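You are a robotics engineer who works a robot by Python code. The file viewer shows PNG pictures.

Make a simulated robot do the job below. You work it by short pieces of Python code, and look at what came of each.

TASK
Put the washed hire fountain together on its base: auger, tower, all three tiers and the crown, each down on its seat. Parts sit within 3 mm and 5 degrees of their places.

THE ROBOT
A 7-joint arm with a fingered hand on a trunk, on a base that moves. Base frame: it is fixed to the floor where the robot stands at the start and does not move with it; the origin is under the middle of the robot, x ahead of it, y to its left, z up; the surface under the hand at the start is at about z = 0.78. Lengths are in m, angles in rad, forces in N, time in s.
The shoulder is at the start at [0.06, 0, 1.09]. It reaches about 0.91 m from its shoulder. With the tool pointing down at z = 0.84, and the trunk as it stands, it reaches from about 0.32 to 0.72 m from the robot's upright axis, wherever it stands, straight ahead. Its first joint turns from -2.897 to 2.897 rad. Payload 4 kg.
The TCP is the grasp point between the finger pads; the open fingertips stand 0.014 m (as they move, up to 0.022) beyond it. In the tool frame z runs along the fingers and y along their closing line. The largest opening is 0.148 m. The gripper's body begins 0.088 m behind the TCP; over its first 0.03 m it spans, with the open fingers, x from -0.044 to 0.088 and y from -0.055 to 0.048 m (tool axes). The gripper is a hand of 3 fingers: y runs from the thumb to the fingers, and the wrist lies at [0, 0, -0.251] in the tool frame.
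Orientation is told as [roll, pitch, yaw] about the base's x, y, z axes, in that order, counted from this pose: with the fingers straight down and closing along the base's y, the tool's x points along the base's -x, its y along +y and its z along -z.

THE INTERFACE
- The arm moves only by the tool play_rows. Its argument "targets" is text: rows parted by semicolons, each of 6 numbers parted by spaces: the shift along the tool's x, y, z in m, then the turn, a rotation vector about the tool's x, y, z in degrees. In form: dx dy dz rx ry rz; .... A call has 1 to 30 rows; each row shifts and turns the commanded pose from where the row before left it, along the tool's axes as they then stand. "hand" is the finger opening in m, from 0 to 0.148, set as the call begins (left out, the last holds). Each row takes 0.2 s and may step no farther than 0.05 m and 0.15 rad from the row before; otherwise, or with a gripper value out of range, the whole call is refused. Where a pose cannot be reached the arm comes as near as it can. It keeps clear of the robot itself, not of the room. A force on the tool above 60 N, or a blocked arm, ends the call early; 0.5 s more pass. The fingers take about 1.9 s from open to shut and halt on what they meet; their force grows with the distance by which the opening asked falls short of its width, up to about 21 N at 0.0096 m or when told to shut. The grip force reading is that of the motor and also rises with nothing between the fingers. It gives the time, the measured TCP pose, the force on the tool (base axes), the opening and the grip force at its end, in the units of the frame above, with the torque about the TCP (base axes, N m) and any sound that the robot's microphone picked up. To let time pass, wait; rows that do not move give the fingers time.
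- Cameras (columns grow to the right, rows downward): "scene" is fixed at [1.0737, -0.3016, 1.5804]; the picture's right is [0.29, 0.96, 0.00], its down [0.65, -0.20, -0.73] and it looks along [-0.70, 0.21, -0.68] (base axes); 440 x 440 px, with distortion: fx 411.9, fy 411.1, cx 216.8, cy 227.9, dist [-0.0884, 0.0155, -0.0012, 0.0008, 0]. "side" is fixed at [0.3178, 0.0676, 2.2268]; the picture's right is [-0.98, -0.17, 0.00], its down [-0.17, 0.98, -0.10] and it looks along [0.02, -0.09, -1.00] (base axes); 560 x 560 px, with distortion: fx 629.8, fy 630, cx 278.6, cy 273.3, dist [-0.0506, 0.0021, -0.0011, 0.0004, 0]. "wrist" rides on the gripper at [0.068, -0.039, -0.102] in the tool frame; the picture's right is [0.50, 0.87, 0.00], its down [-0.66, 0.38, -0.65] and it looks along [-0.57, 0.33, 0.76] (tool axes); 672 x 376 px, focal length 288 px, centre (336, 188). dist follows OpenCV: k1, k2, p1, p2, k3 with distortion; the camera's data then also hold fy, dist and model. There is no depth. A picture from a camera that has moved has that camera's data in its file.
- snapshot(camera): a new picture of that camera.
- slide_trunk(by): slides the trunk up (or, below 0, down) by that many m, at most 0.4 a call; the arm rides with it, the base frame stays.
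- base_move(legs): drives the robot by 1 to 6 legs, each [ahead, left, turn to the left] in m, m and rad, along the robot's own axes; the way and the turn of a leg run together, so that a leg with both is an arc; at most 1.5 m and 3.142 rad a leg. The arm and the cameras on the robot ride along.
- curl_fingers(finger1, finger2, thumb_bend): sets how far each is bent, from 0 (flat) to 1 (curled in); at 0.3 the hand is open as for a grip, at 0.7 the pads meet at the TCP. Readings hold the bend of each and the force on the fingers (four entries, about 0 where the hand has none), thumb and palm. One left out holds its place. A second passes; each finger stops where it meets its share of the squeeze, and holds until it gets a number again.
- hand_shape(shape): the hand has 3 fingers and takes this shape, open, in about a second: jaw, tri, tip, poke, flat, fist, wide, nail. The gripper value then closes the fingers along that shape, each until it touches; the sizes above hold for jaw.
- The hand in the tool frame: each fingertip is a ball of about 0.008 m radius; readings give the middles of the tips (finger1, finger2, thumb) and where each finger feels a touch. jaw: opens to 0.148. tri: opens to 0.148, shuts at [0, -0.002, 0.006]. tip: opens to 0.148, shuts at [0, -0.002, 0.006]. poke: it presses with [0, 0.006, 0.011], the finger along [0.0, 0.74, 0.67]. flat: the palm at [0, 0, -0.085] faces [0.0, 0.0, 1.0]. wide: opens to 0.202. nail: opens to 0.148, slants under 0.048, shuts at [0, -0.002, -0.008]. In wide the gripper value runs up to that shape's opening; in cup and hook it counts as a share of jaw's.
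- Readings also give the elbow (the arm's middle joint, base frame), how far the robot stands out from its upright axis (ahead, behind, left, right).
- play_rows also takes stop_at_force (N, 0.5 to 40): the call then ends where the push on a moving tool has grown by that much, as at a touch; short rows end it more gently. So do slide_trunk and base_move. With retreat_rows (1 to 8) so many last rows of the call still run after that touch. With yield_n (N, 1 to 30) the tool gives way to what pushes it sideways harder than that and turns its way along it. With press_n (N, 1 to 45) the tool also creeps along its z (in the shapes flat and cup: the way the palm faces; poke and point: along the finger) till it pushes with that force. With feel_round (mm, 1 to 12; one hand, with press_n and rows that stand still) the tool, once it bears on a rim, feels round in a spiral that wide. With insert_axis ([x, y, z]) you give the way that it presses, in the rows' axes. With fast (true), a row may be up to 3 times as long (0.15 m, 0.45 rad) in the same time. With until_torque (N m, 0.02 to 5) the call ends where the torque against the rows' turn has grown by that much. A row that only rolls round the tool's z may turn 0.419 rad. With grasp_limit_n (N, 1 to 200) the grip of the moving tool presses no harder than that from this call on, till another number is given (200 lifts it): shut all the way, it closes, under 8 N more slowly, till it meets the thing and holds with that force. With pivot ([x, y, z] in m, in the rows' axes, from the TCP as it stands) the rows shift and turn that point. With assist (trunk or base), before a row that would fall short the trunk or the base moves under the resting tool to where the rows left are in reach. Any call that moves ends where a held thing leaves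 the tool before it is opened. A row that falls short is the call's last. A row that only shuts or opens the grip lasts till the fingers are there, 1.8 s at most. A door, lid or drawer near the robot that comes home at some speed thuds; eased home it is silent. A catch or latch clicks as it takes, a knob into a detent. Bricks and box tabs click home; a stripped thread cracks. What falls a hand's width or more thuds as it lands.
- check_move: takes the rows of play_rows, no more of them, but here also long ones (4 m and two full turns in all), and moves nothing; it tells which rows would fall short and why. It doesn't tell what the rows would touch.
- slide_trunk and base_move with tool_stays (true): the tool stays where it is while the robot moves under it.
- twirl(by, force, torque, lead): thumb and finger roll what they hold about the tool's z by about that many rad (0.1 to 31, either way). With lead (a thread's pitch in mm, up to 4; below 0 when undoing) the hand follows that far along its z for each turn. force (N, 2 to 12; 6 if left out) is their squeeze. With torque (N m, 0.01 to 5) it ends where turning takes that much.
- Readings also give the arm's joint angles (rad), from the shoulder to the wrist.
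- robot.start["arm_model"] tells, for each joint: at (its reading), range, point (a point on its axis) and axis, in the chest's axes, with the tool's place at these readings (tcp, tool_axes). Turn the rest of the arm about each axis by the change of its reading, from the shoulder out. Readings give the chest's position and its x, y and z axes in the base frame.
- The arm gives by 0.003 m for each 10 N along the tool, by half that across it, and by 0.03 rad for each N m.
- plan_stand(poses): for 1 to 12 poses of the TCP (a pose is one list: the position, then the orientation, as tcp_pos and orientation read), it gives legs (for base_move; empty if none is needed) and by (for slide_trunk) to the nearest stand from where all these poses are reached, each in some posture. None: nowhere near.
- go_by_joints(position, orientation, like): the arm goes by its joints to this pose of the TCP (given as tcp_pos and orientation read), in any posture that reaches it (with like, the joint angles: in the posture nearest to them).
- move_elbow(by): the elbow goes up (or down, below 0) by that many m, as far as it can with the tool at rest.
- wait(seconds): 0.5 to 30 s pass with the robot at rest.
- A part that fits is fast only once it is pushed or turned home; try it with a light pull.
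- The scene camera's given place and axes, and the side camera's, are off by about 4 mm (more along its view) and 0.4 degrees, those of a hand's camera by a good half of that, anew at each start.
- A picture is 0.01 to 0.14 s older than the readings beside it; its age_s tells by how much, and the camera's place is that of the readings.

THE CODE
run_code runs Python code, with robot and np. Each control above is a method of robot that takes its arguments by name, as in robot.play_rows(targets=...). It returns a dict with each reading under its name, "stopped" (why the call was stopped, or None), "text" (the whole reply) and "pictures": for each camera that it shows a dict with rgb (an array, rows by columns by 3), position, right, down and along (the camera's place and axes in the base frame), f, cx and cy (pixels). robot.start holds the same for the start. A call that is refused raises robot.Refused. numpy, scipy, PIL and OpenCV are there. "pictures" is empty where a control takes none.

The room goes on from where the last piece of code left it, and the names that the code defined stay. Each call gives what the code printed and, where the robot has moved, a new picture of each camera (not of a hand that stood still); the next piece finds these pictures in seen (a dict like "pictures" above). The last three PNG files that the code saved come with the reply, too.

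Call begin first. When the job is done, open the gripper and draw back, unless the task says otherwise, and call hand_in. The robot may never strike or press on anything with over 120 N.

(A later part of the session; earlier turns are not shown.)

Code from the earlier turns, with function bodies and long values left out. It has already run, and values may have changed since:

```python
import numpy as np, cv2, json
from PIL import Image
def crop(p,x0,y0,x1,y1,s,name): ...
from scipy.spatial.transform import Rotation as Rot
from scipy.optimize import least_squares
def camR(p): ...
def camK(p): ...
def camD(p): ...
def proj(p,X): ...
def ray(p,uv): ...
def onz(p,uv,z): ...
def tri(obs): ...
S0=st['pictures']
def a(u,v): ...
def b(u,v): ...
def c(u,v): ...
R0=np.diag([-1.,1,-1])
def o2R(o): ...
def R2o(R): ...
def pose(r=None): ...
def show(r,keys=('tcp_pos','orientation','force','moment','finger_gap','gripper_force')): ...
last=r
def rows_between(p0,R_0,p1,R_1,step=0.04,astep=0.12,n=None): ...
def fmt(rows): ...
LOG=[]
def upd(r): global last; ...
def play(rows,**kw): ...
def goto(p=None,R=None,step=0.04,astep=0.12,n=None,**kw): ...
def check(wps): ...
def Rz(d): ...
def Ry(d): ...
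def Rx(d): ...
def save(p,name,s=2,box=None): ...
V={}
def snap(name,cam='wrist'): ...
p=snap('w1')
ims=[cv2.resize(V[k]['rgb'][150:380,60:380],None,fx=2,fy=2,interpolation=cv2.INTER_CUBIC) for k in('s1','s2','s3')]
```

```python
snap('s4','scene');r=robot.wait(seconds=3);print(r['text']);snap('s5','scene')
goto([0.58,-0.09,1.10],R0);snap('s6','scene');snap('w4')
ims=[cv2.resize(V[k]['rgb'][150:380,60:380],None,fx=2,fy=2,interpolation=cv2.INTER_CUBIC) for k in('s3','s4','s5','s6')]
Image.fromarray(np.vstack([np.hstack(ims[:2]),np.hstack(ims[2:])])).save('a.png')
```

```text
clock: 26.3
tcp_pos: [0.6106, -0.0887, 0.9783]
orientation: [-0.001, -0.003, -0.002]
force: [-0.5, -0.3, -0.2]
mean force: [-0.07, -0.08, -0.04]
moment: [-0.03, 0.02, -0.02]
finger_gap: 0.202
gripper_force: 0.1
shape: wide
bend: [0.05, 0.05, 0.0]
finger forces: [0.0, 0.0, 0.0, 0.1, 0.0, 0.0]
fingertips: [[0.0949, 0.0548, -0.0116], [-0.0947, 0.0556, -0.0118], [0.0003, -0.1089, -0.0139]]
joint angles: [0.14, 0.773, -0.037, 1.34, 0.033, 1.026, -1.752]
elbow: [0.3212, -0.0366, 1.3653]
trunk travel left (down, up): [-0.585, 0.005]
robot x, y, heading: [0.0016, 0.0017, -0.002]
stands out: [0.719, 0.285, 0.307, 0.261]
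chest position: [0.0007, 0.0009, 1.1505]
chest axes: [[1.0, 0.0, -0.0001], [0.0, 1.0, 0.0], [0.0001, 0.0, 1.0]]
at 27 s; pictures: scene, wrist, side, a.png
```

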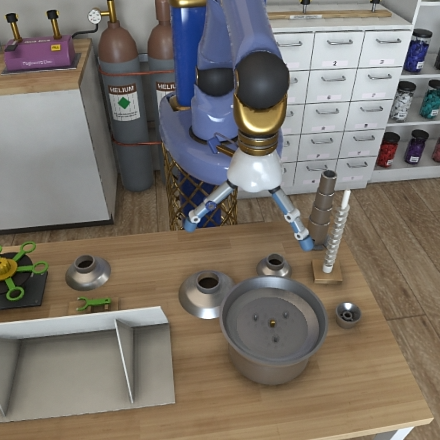

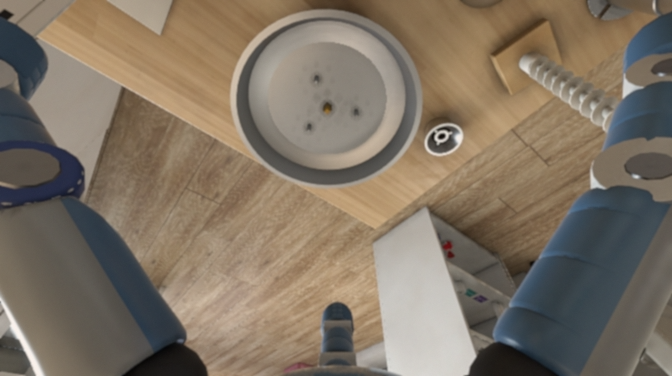

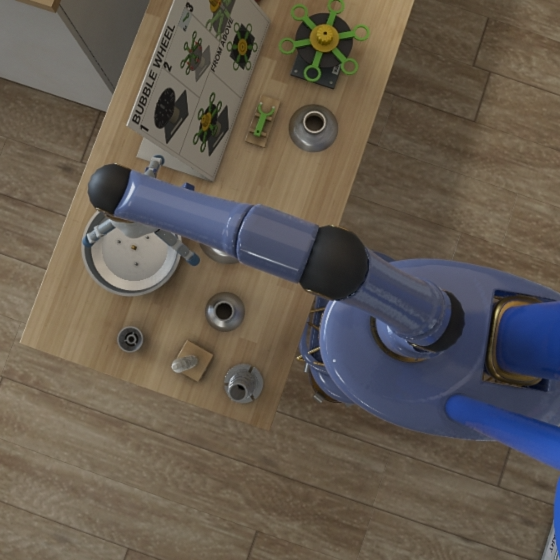

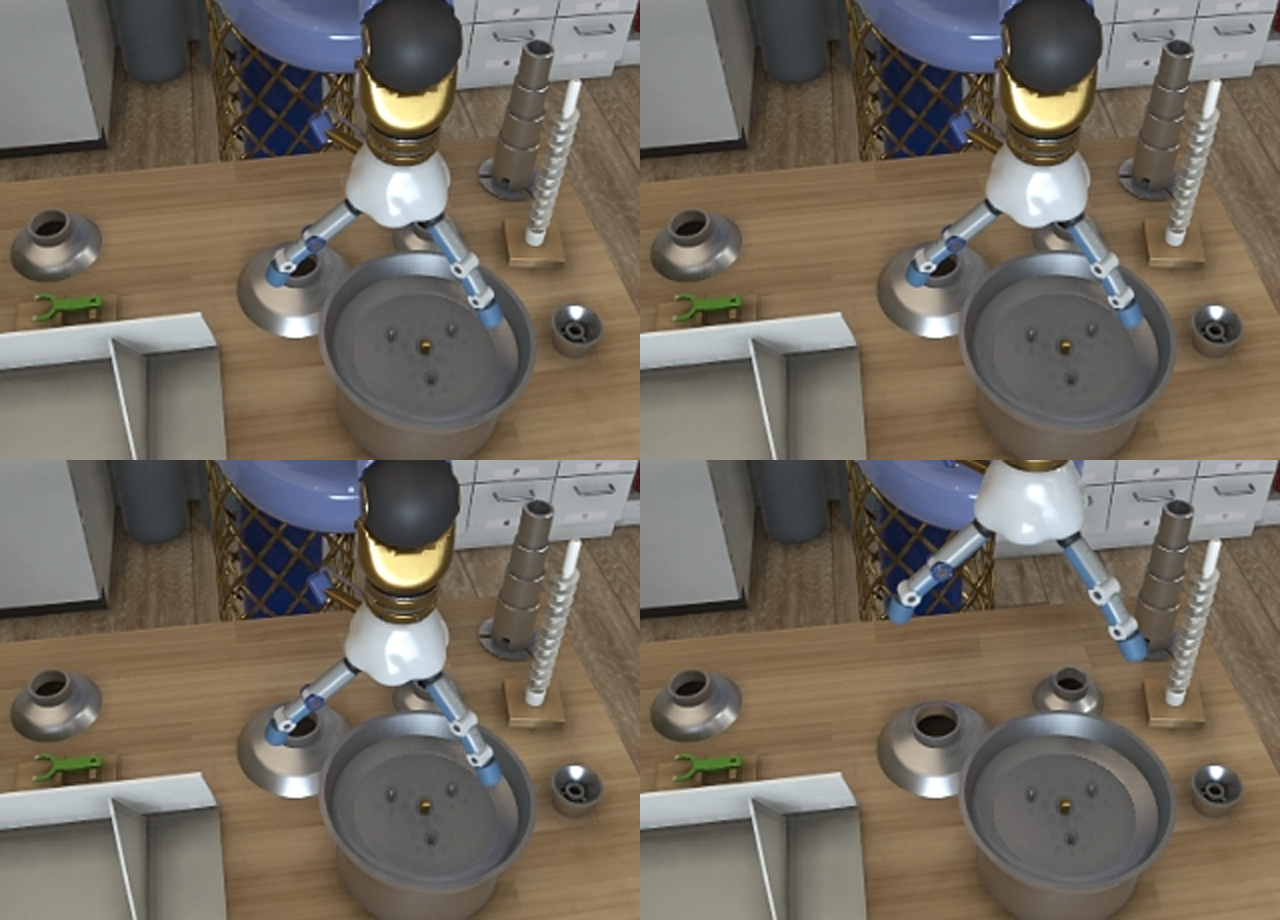

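```python
def settle(t=0.5): return upd(robot.wait(seconds=t))
B=np.array([0.655,-0.060])
for i,yaw in enumerate([60,0,-60,-120,-180]):
    R=Rz(yaw)@R0
    off=R@np.array([0.068,-0.039,0]);off=off/np.linalg.norm(off)*0.035
    p=np.r_[B+off[:2],0.95]
    if i==0: goto([0.62,-0.08,1.0],R)
    goto(p,R,astep=0.14);settle();show(last);snap(f'b{i}')
ims=[V[f'b{i}']['rgb'] for i in range(5)];ims.append(V['w4']['rgb'])
Image.fromarray(np.vstack([np.hstack(ims[0:2]),np.hstack(ims[2:4]),np.hstack(ims[4:6])])).save('a.png')
ims=[]
for i in range(5):
    u,v=proj(V[f'b{i}'],[0.655,-0.06,0.882])[0].astype(int)
    ims.append(cv2.resize(V[f'b{i}']['rgb'][v-20:v+20,u-20:u+20],None,fx=7,fy=7,interpolation=cv2.INTER_CUBIC))
Image.fromarray(np.hstack(ims)).save('b.png')
```

```text
tcp_pos=[0.6546, -0.0955, 0.9503] | orientation=[-0.002, -0.001, 1.048] | force=[0.1, 0.1, 0.0] | moment=[0.0, -0.01, 0.01] | finger_gap=0.202 | gripper_force=0.2 | stopped= None
tcp_pos=[0.6266, -0.0764, 0.9509] | orientation=[0.0, -0.006, 0.003] | force=[-0.4, -0.7, 0.2] | moment=[-0.02, -0.03, 0.01] | finger_gap=0.202 | gripper_force=0.0 | stopped= None
tcp_pos=[0.6241, -0.0426, 0.9506] | orientation=[-0.003, 0.005, -1.047] | force=[0.3, -0.9, 0.0] | moment=[0.02, 0.02, 0.0] | finger_gap=0.202 | gripper_force=0.3 | stopped= None
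tcp_pos=[0.6564, -0.0239, 0.949] | orientation=[0.005, 0.002, -2.092] | force=[0.0, -0.4, 0.2] | moment=[0.01, -0.04, 0.03] | finger_gap=0.202 | gripper_force=0.1 | stopped= None
tcp_pos=[0.6848, -0.0441, 0.9493] | orientation=[-0.002, -0.004, 3.138] | force=[0.0, 0.2, -0.2] | moment=[0.0, -0.03, 0.05] | finger_gap=0.202 | gripper_force=0.2 | stopped= None
at 41 s; pictures: scene, wrist, side, a.png, b.png
```

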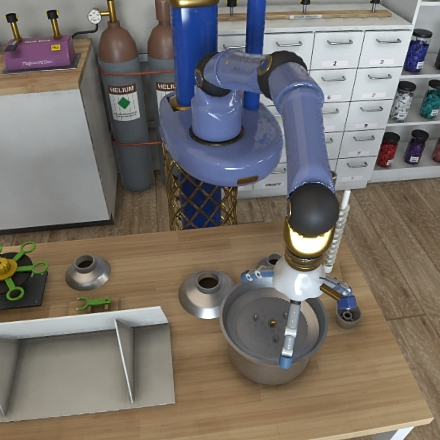

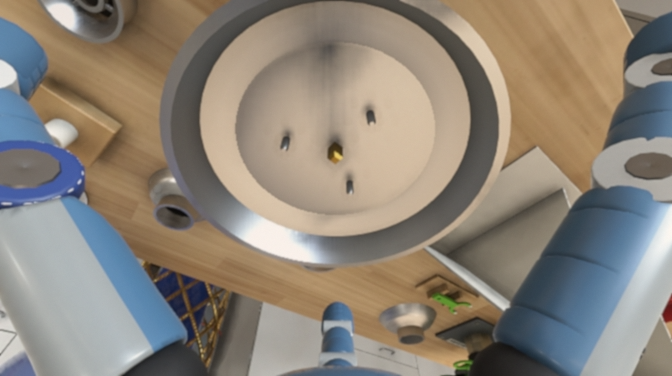

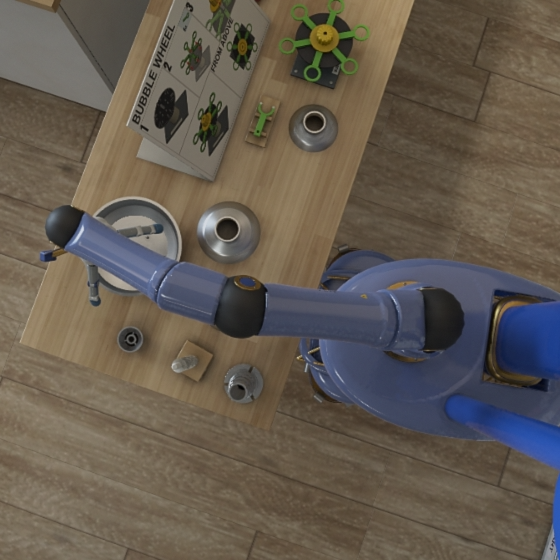

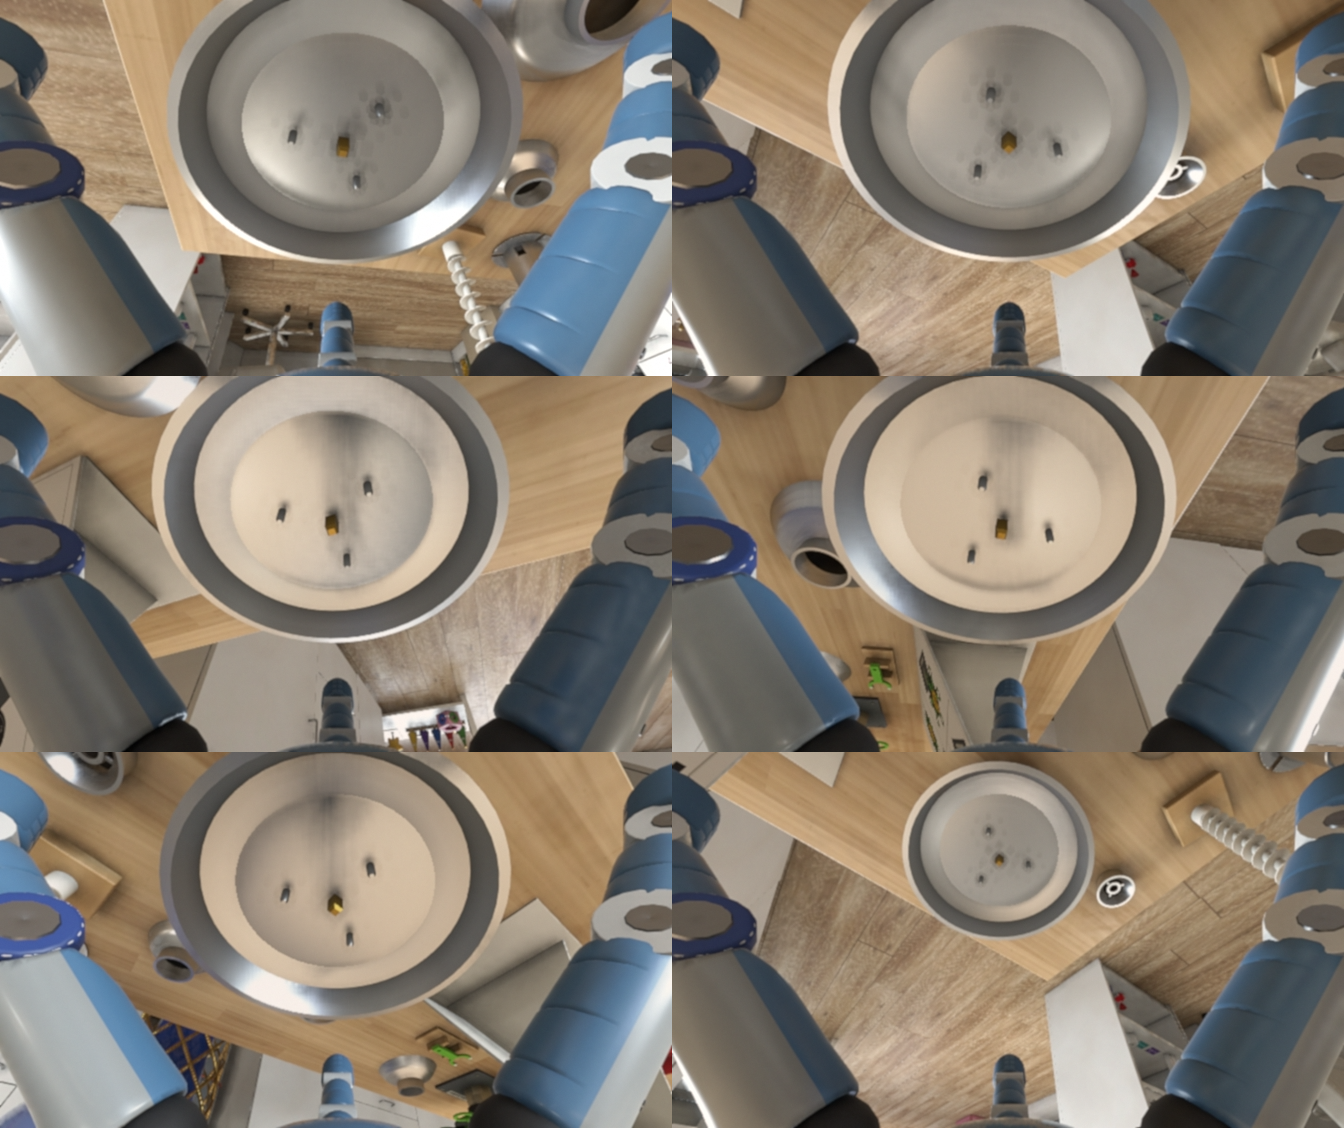

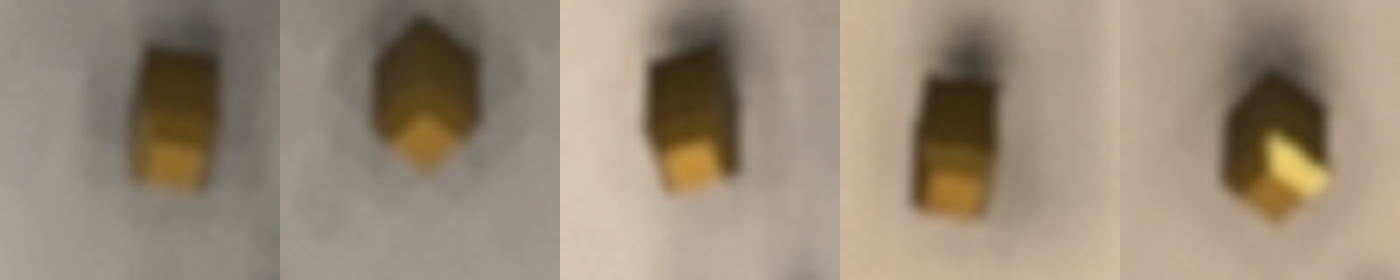

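```python
from scipy.ndimage import map_coordinates, gaussian_filter
CORR={'wrist':np.zeros(6),'scene':np.zeros(6),'side':np.zeros(6)}
def cal(p,x=None):
    x=CORR[p['cam']] if x is None else x
    Rc=camR(p); U,_,Vt=np.linalg.svd(Rc); Rc=U@Vt
    q=dict(p); q['position']=p['position']+Rc.T@x[:3]
    Rn=Rot.from_rotvec(x[3:6]).as_matrix().T@Rc
    q['right'],q['down'],q['along']=Rn; return q
for k in S0: S0[k]['cam']=k
def circ(c,r,z,t): return np.c_[c[0]+r*np.cos(t),c[1]+r*np.sin(t),np.full(len(t),z)]
def edges(p,P,Pn,w=4,thr=4,sig=0.7):
    # P: projected pts, Pn: unit normals; returns subpixel edge pts and mask
    im=p['rgb'].astype(float); s=np.arange(-w-1,w+1.01,0.25)
    X=P[:,None,:]+s[None,:,None]*Pn[:,None,:]
    g=0
    for ch in range(3):
        prof=map_coordinates(gaussian_filter(im[:,:,ch],sig),[X[...,1],X[...,0]],order=1,mode='nearest')
        g=g+((prof[:,8:]-prof[:,:-8])/2)**2
    g=np.sqrt(g/3); ss=s[4:-4]; i=np.argmax(g,1); ok=(i>0)&(i<len(ss)-1)
    i=np.clip(i,1,len(ss)-2); n=np.arange(len(P))
    d=(g[n,i-1]-g[n,i+1])/(2*(g[n,i-1]-2*g[n,i]+g[n,i+1])-1e-9)
    off=ss[i]+0.25*np.clip(d,-1,1)
    H,W=im.shape[:2]
    ok&=(g[n,i]>thr)&(P[:,0]>w+2)&(P[:,0]<W-w-3)&(P[:,1]>w+2)&(P[:,1]<H-w-3)
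    return P+off[:,None]*Pn,ok
def circ_edges(q,c,r,z,t,**kw):
    P=proj(q,circ(c,r,z,t));T=proj(q,circ(c,r,z,t+1e-3))-P;T/=np.linalg.norm(T,axis=1)[:,None]
    N=np.c_[T[:,1],-T[:,0]];E,ok=edges(q,P,N,**kw);return t[ok],E[ok],N[ok]
def overlay(q,curves,box=None,s=3,name=None):
    im=q['rgb'];x0=y0=0
    if box: x0,y0=box[:2];im=im[box[1]:box[3],box[0]:box[2]]
    im=cv2.resize(im,None,fx=s,fy=s,interpolation=cv2.INTER_CUBIC).copy()
    cols=[(255,0,0),(0,255,0),(0,128,255),(255,255,0),(255,0,255),(0,255,255)]
    for j,C in enumerate(curves):
        for u,v in proj(q,C):
            if abs(u)<3000 and abs(v)<3000: cv2.circle(im,(int(round((u-x0+.5)*s-.5)),int(round((v-y0+.5)*s-.5))),1,cols[j%6],-1)
    if name: Image.fromarray(im).save(name)
    return im
# first: peg top & pins by hand
pegs=[(175,165),(425,145),(692,165),(953,190),(1276,199)]
obs=[]
for i,(x,y) in enumerate(pegs):
    u,v=proj(V[f'b{i}'],[0.655,-0.06,0.882])[0].astype(int)
    obs.append((V[f'b{i}'],np.array([u-20+(x-280*i+.5)/7-.5,v-20+(y+.5)/7-.5])))
PEGOBS=obs
X,res=tri(obs);print(X,res)
for nm,pts in dict(floor=[(242,120),(443,120)],brk=[(207,108),(480,108)],rimin=[(178,115),(508,115)],rimout=[(167,118),(523,118)]).items():
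    for z in (0.865,0.875,0.885,0.9,0.91):
        print(nm,z,[np.round(np.linalg.norm(onz(V['b0'],q,z)[:2]-X[:2]),4) for q in pts],end=' ')
    print()
T=np.linspace(0,2*np.pi,90,endpoint=False)
overlay(V['b0'],[circ(X,0.066,0.872,T),circ(X,0.087,0.882,T),circ(X,0.098,0.907,T),circ(X,0.104,0.907,T)],box=(150,0,550,280),name='a.png')
```

```text
[ 0.6525 -0.0615  0.8873] [array([-0.1, -0.6]), array([0.2, 0.6]), array([-1.2,  0.1]), array([ 0.8, -0.4]), array([-1.1,  0.3])]
floor 0.865 [np.float64(0.0734), np.float64(0.0736)] floor 0.875 [np.float64(0.071), np.float64(0.0708)] floor 0.885 [np.float64(0.0691), np.float64(0.0685)] floor 0.9 [np.float64(0.0673), np.float64(0.0662)] floor 0.91 [np.float64(0.0668), np.float64(0.0654)] 
brk 0.865 [np.float64(0.0974), np.float64(0.0986)] brk 0.875 [np.float64(0.0939), np.float64(0.0947)] brk 0.885 [np.float64(0.0909), np.float64(0.0911)] brk 0.9 [np.float64(0.0871), np.float64(0.0867)] brk 0.91 [np.float64(0.0851), np.float64(0.0843)] 
rimin 0.865 [np.float64(0.1182), np.float64(0.1188)] rimin 0.875 [np.float64(0.1132), np.float64(0.1133)] rimin 0.885 [np.float64(0.1085), np.float64(0.1082)] rimin 0.9 [np.float64(0.1021), np.float64(0.1012)] rimin 0.91 [np.float64(0.0984), np.float64(0.0971)] 
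rimout 0.865 [np.float64(0.1266), np.float64(0.1301)] rimout 0.875 [np.float64(0.1209), np.float64(0.1238)] rimout 0.885 [np.float64(0.1156), np.float64(0.1178)] rimout 0.9 [np.float64(0.1082), np.float64(0.1095)] rimout 0.91 [np.float64(0.1039), np.float64(0.1046)]
at 41 s; pictures: a.png
```

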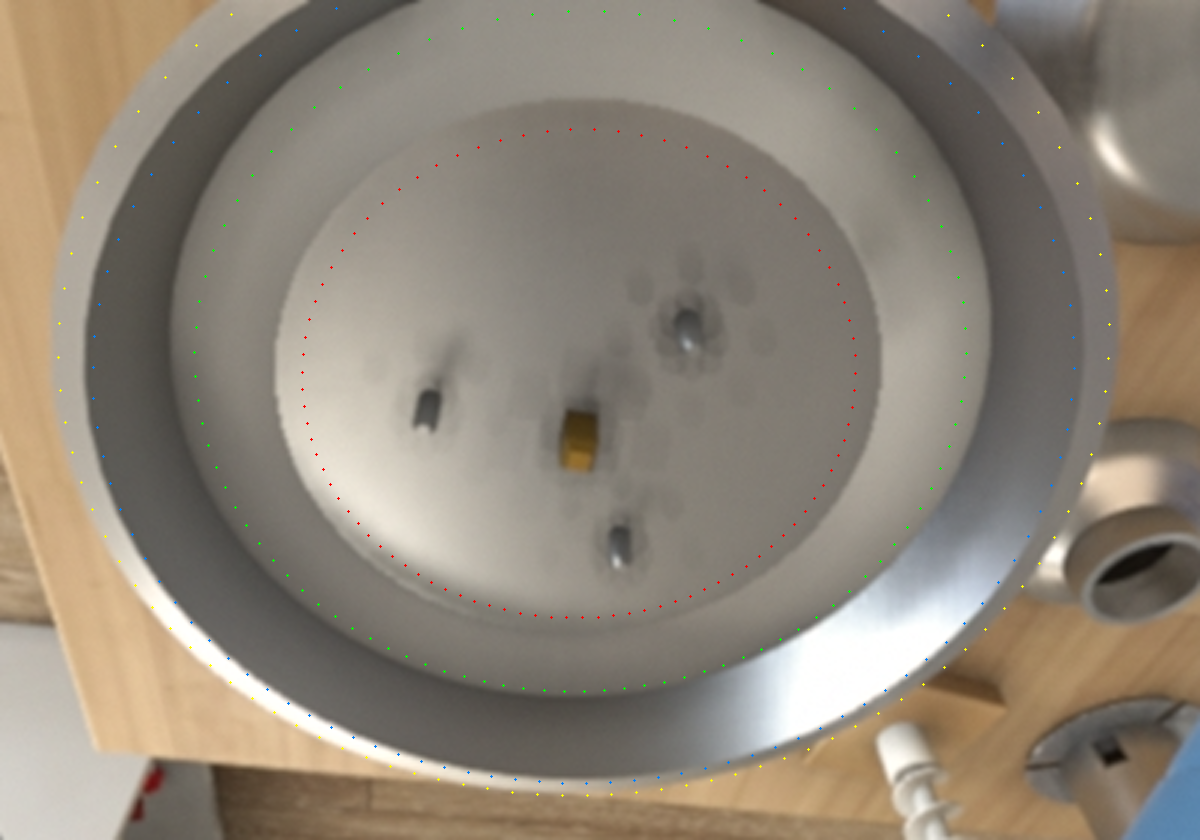

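```python
V['s0']=S0['scene'];V['t0']=S0['side'];V['w0']=S0['wrist']
names=[f'b{i}' for i in range(5)]+['w3','w4','w0']
cams=['wrist','scene','side']
allv=names+['s0','t0']
def unpack(x):
    return dict(c=x[:2],rz=x[2:10].reshape(4,2),corr={k:x[10+6*i:16+6*i] for i,k in enumerate(cams)},pv=x[28:].reshape(-1,6))
x=np.r_[X[:2],0.072,0.871,0.093,0.878,0.100,0.906,0.104,0.908,np.zeros(18),np.zeros(6*len(names))]
def qv(k,u): 
    p=V[k]; return cal(p,u['corr'][p['cam']]+(u['pv'][names.index(k)] if k in names else 0))
T=np.linspace(0,2*np.pi,120,endpoint=False)
for it,w in enumerate([4,3,2,2]):
    u=unpack(x);obs=[]
    for k in allv:
        if k=='w0': continue
        for j,(r_,z_) in enumerate(u['rz']):
            q=qv(k,u);t=T
            if j==3: # only far half is the true top edge
                d=q['position'][:2]-u['c'];t=T[np.cos(T-np.arctan2(d[1],d[0]))<(0.0 if k!='t0' else 2)]
            ww=w if k[0]=='b' or k=='w3' else (min(w,2) if j<2 else min(w,1.5))
            if it==0 and k in('s0','t0'): ww=3 if j<2 else 0
            if ww==0: continue
            t,E,N=circ_edges(q,u['c'],r_,z_,t,w=ww,thr=3);obs.append((k,j,t,E,N))
    def res(x):
        u=unpack(x);out=[];Q={k:qv(k,u) for k in allv}
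        for k,j,t,E,N in obs:
            out.append(((proj(Q[k],circ(u['c'],*u['rz'][j],t))-E)*N).sum(1)/0.6)
        out.append(u['corr']['wrist']/np.r_[[.002]*3,[.004]*3]);out.append(u['corr']['scene']/np.r_[.004,.004,.006,[.007]*3]);out.append(u['corr']['side']/np.r_[.004,.004,.006,[.007]*3])
        out.append((u['pv']/np.r_[[.0004]*3,[.0012]*3]).ravel())
        return np.concatenate(out)
    s=least_squares(res,x,loss='soft_l1',x_scale=0.001);x=s.x
    u=unpack(x);print(it,np.median(np.abs(s.fun))*.6,u['c'],u['rz'].ravel(),u['corr'])
print(u['pv'])
overlay(qv('b2',u),[circ(u['c'],*rz,T) for rz in u['rz']],box=(140,0,540,280),name='a.png')
overlay(qv('s0',u),[circ(u['c'],*rz,T) for rz in u['rz']],box=(210,265,340,390),s=7,name='b.png')
U0=u
```

```text
0 0.2050045137685689 [ 0.6524 -0.0618] [0.0722 0.8707 0.0934 0.8774 0.1011 0.9025 0.1076 0.9025] {'wrist': array([-0.0006, -0.001 , -0.0012, -0.0027,  0.001 ,  0.0051]), 'scene': array([-0.0013, -0.0099,  0.0062, -0.0147, -0.003 , -0.0015]), 'side': array([-0.034 ,  0.0021,  0.0052,  0.0028,  0.0264, -0.0059])}
1 0.1924875058238246 [ 0.6523 -0.0618] [0.0719 0.8706 0.093  0.8773 0.1008 0.9021 0.107  0.9024] {'wrist': array([-0.0008, -0.0016, -0.0002, -0.0038,  0.0017,  0.0044]), 'scene': array([-0.0017, -0.0051,  0.0062, -0.0099, -0.0025, -0.0024]), 'side': array([-0.0622,  0.0015, -0.0062,  0.0021,  0.0493, -0.0059])}
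2 0.17448393609785362 [ 0.6523 -0.0618] [0.0719 0.8709 0.0931 0.8777 0.1008 0.9026 0.1072 0.9027] {'wrist': array([-0.0008, -0.0014, -0.0008, -0.0041,  0.0018,  0.0045]), 'scene': array([-0.0009, -0.0027,  0.0039, -0.0063, -0.003 , -0.0002]), 'side': array([-0.0024,  0.0017, -0.0011,  0.0013,  0.0071, -0.003 ])}
3 0.16934019986025448 [ 0.6523 -0.0618] [0.0719 0.871  0.093  0.8779 0.1008 0.9027 0.1073 0.9028] {'wrist': array([-0.0008, -0.0013, -0.0007, -0.004 ,  0.0018,  0.0044]), 'scene': array([-0.0007, -0.0024,  0.004 , -0.0058, -0.0031,  0.0004]), 'side': array([-0.0007,  0.0015, -0.0012,  0.0011,  0.0059, -0.0023])}
[[ 0.0003 -0.0009  0.0012 -0.0005  0.     -0.0003]
 [ 0.0001  0.0004 -0.0003 -0.0009  0.0001 -0.0001]
 [-0.0007  0.0001 -0.      0.0007 -0.0005  0.0001]
 [ 0.0006 -0.0005 -0.0004  0.0002  0.0009  0.0002]
 [-0.0001  0.0006 -0.0002 -0.0004 -0.0001  0.    ]
 [-0.0004  0.0001  0.0018 -0.0001  0.0002  0.0007]
 [ 0.     -0.0002 -0.0001  0.0007 -0.0004 -0.0003]
 [ 0.      0.      0.      0.      0.      0.    ]]
at 41 s; pictures: a.png, b.png
```

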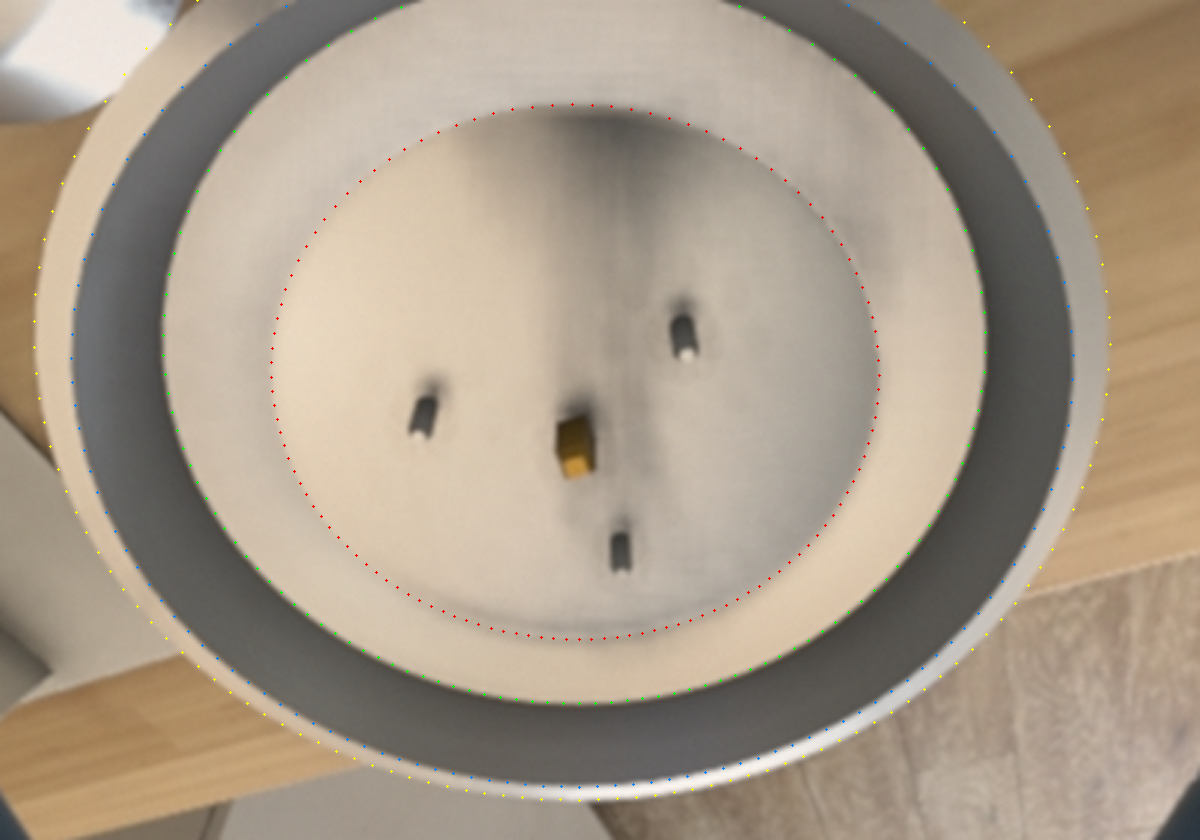

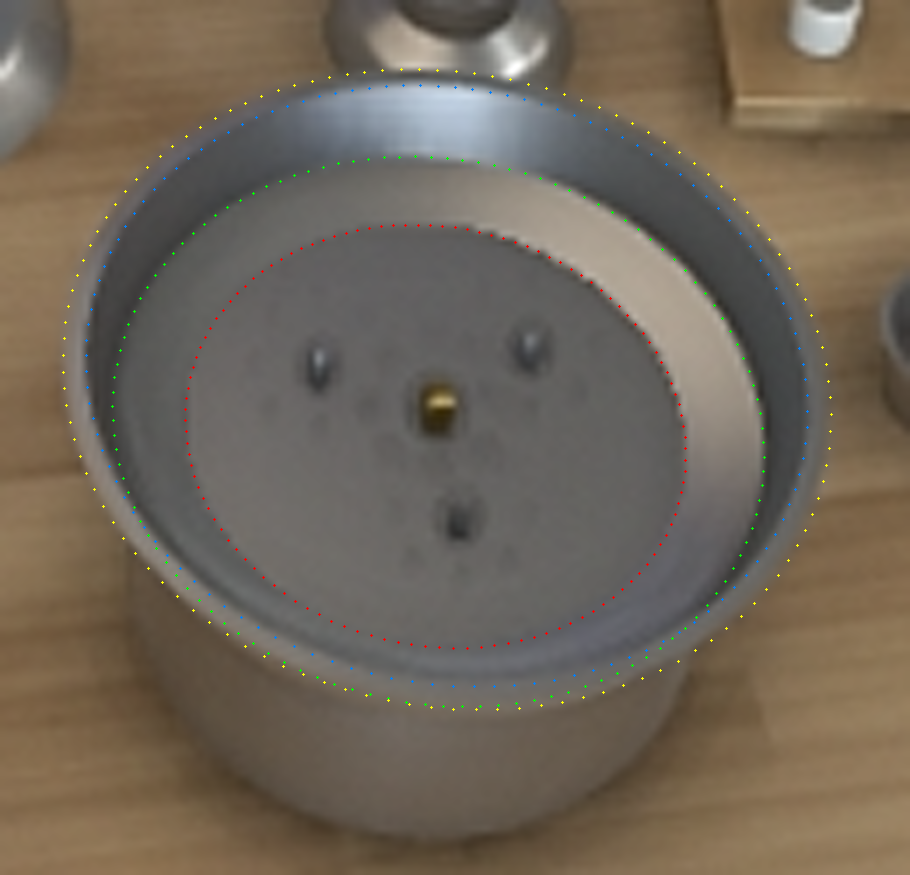

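```python
CORR.update({k:v.copy() for k,v in U0['corr'].items()})
B=U0['c'].copy();ZF=0.871
def rect(q,c,z,half=0.05,px=0.00025):
    g=np.arange(-half,half,px);Xg,Yg=np.meshgrid(g,-g)
    P=proj(q,np.c_[c[0]+Xg.ravel(),c[1]+Yg.ravel(),np.full(Xg.size,z)])
    return cv2.remap(q['rgb'],P[:,0].reshape(Xg.shape).astype('f4'),P[:,1].reshape(Xg.shape).astype('f4'),cv2.INTER_CUBIC)
ims=[]
for z in (0.871,0.880,0.887):
    ims.append(np.mean([rect(qv(f'b{i}',U0),B,z) for i in range(5)],0).astype('u1'))
Image.fromarray(np.hstack(ims)).save('a.png')
ims=[rect(qv(f'b{i}',U0),B,0.887,half=0.01,px=0.00008) for i in range(5)]
ims2=[rect(qv(f'b{i}',U0),B,0.871,half=0.01,px=0.00008) for i in range(5)]
Image.fromarray(np.vstack([np.hstack(ims),np.hstack(ims2)])).save('b.png')
goto([0.63,-0.06,1.0],Rz(-90)@R0,astep=0.14);goto([0.60,-0.06,1.02],Rz(0)@R0,astep=0.14);show(last);print(last['joint angles'],last['elbow'])
```

```text
tcp_pos=[0.6001, -0.062, 1.0202] | orientation=[0.001, -0.002, -0.001] | force=[-0.1, 1.2, 0.0] | moment=[-0.01, -0.01, 0.03] | finger_gap=0.202 | gripper_force=0.2 | stopped= None
[0.052, 0.675, -0.093, 1.384, 0.066, 1.08, -1.724] [0.2968, -0.0197, 1.3911]
at 47 s; pictures: scene, wrist, side, a.png, b.png
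```

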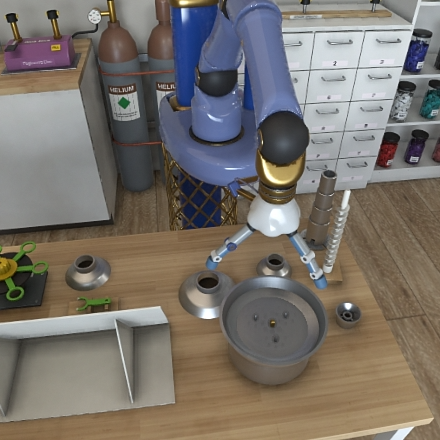

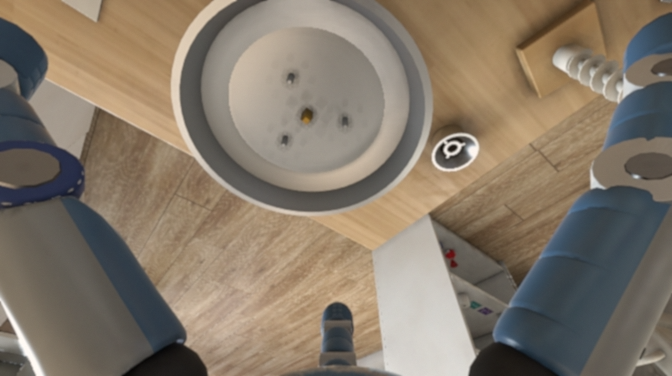

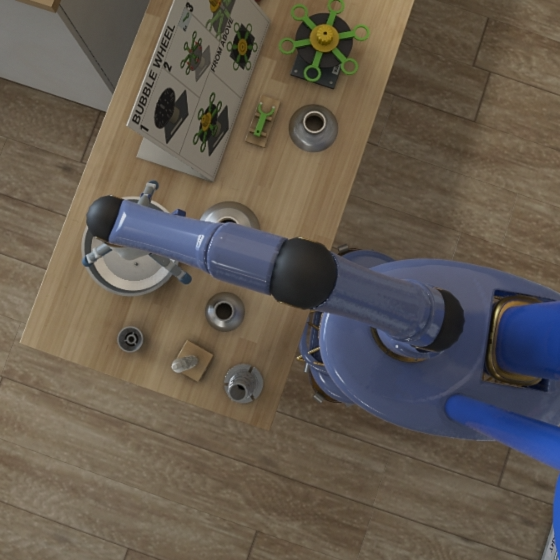

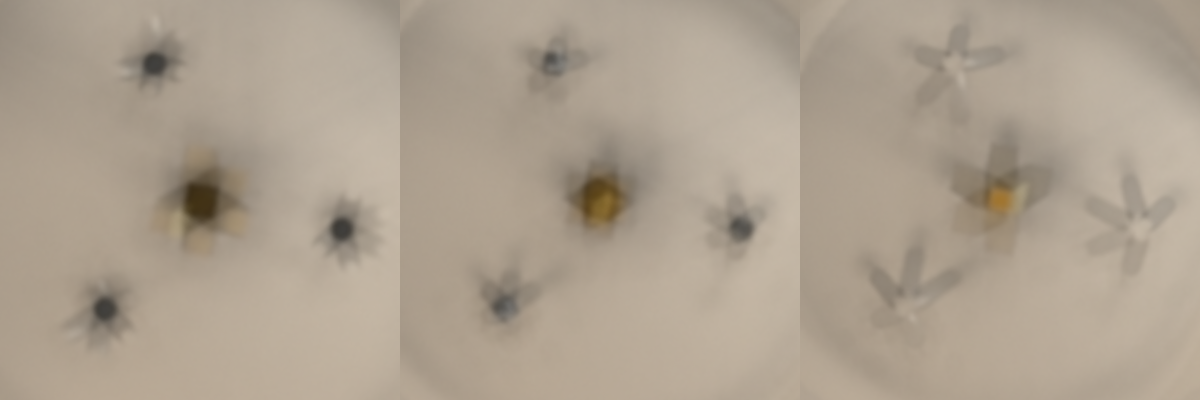

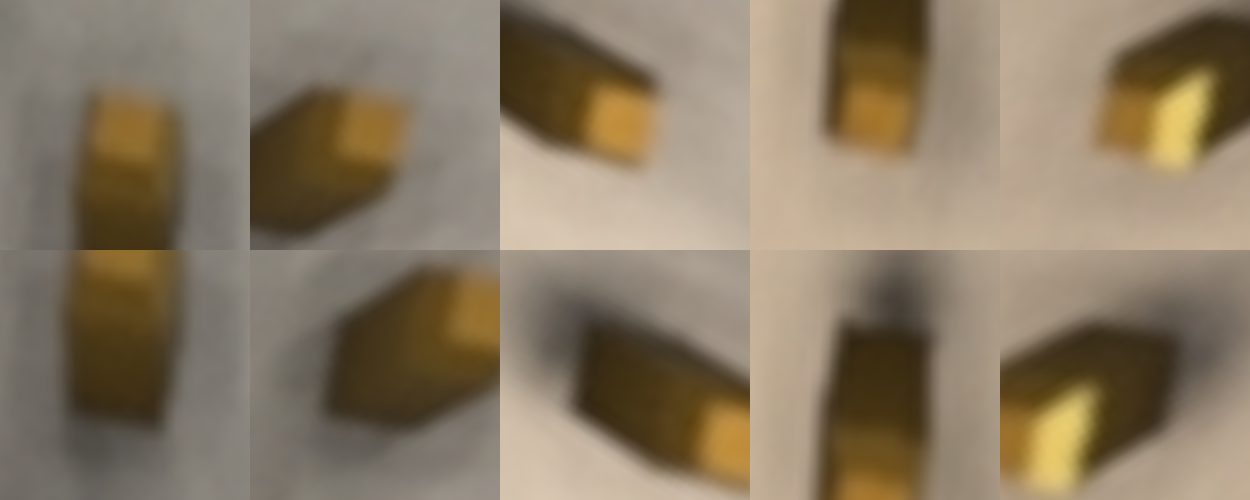

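```python
goto([0.56,-0.04,1.11],R0)
for i,(yaw,p) in enumerate([(0,[0.46,0.14,1.11]),(75,[0.46,0.10,1.11]),(-90,[0.42,0.22,1.11]),(-180,[0.50,0.19,1.11])]):
    goto(p,Rz(yaw)@R0,astep=0.14) if i!=2 else (goto([0.45,0.16,1.11],R0,astep=0.14),goto(p,Rz(yaw)@R0,astep=0.14))
    settle();show(last);snap(f'a{i}');print(last['elbow'])
ims=[V[f'a{i}']['rgb'] for i in range(4)]
Image.fromarray(np.vstack([np.hstack(ims[0:2]),np.hstack(ims[2:4])])).save('a.png')
```

```text
tcp_pos=[0.4578, 0.1379, 1.11] | orientation=[0.001, 0.0, 0.003] | force=[0.4, 0.0, -0.6] | moment=[-0.03, 0.0, -0.02] | finger_gap=0.202 | gripper_force=0.1 | stopped= None
[0.1703, 0.0377, 1.4694]
tcp_pos=[0.4605, 0.1014, 1.11] | orientation=[0.0, 0.004, 1.309] | force=[0.2, 0.6, 0.6] | moment=[-0.01, 0.01, 0.01] | finger_gap=0.202 | gripper_force=0.0 | stopped= None
[0.1653, 0.0216, 1.4714]
tcp_pos=[0.4193, 0.2198, 1.1096] | orientation=[-0.005, 0.007, -1.568] | force=[0.3, 0.4, -0.2] | moment=[0.0, -0.01, -0.01] | finger_gap=0.202 | gripper_force=0.0 | stopped= None
[0.1521, 0.0657, 1.4678]
tcp_pos=[0.4994, 0.1893, 1.1108] | orientation=[-0.001, 0.0, -3.137] | force=[0.8, 0.2, 0.3] | moment=[-0.01, 0.0, -0.03] | finger_gap=0.202 | gripper_force=0.1 | stopped= None
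[0.1992, 0.0984, 1.4472]
at 62 s; pictures: scene, wrist, side, a.png
```

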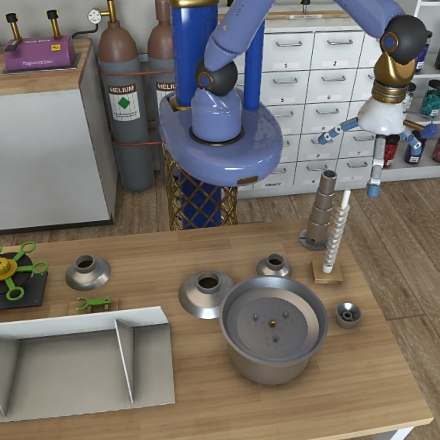

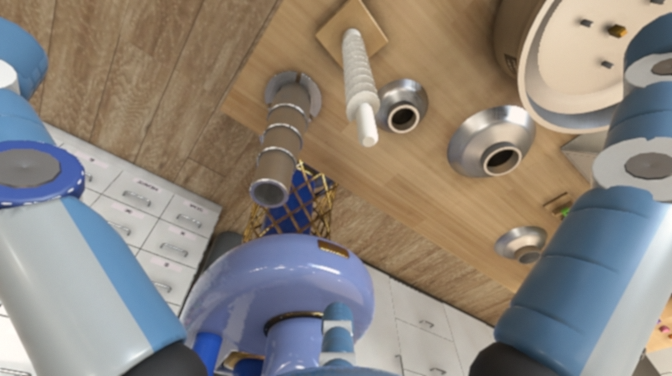

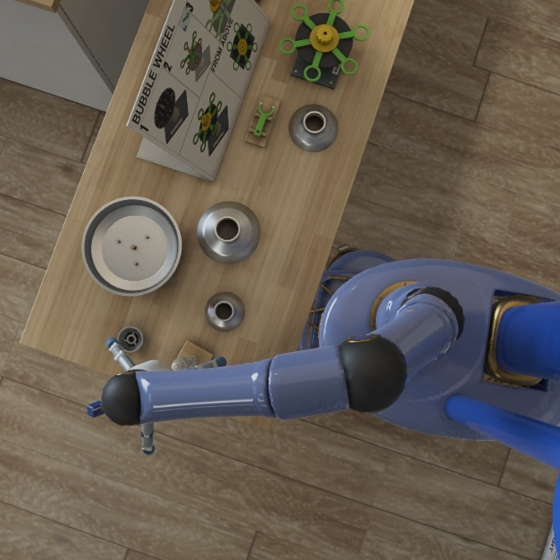

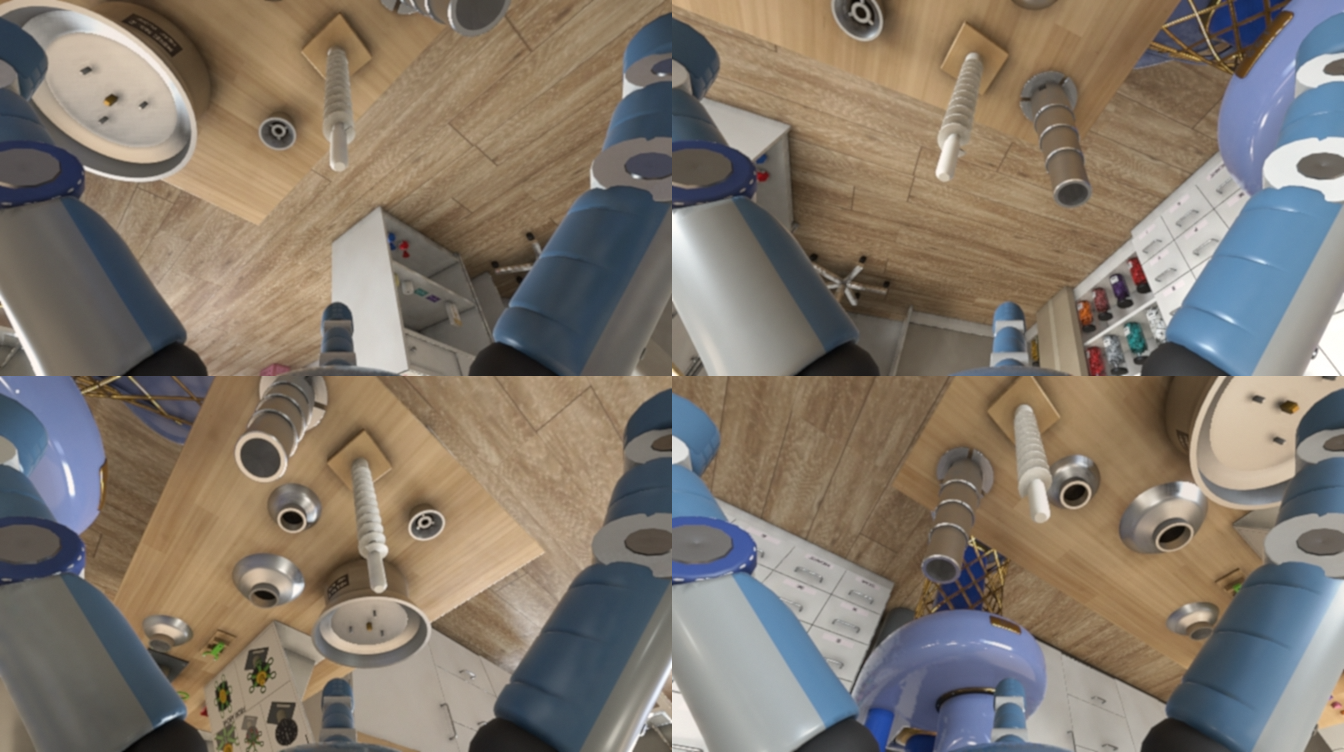

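```python
def tile(keys,X,half,s,name,cols=None,curves=[]):
    ims=[];org=[]
    for k in keys:
        q=cal(V[k]) if isinstance(k,str) else k
        u,v=np.round(proj(q,X)[0]).astype(int)
        im=np.pad(q['rgb'],((400,400),(400,400),(0,0)))
        u=int(np.clip(u,-300,q['rgb'].shape[1]+300));v=int(np.clip(v,-300,q['rgb'].shape[0]+300))
        im=im[v-half+400:v+half+400,u-half+400:u+half+400]
        im=cv2.resize(im,None,fx=s,fy=s,interpolation=cv2.INTER_CUBIC).copy()
        cl=[(255,0,0),(0,255,0),(0,128,255),(255,255,0),(255,0,255),(0,255,255)]
        for j,C in enumerate(curves):
            for uu,vv in proj(q,C):
                cv2.circle(im,(int(round((uu-u+half+.5)*s-.5)),int(round((vv-v+half+.5)*s-.5))),1,cl[j%6],-1)
        ims.append(im);org.append((q,u-half,v-half))
    cols=cols or len(ims)
    while len(ims)%cols: ims.append(np.zeros_like(ims[0]))
    Image.fromarray(np.vstack([np.hstack(ims[i:i+cols]) for i in range(0,len(ims),cols)])).save(name)
    W=2*half*s
    def pick(x,y):
        i=int(y//W)*cols+int(x//W);q,u0,v0=org[i]
        return q,np.array([u0+(x%W+.5)/s-.5,v0+(y%W+.5)/s-.5])
    return pick
K=['a0','a1','a2','a3','s0','t0']
pa=tile(K,[0.492,0.16,1.05],20,10,'a.png',3)
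pb=tile(K,[0.492,0.16,0.79],44,5,'b.png',3)
pc=tile(['a1','a2','a3','s0','t0','b0'],[0.375,0.19,0.9],75,3,'c.png',3)
```

```text
at 62 s; pictures: a.png, b.png, c.png
```

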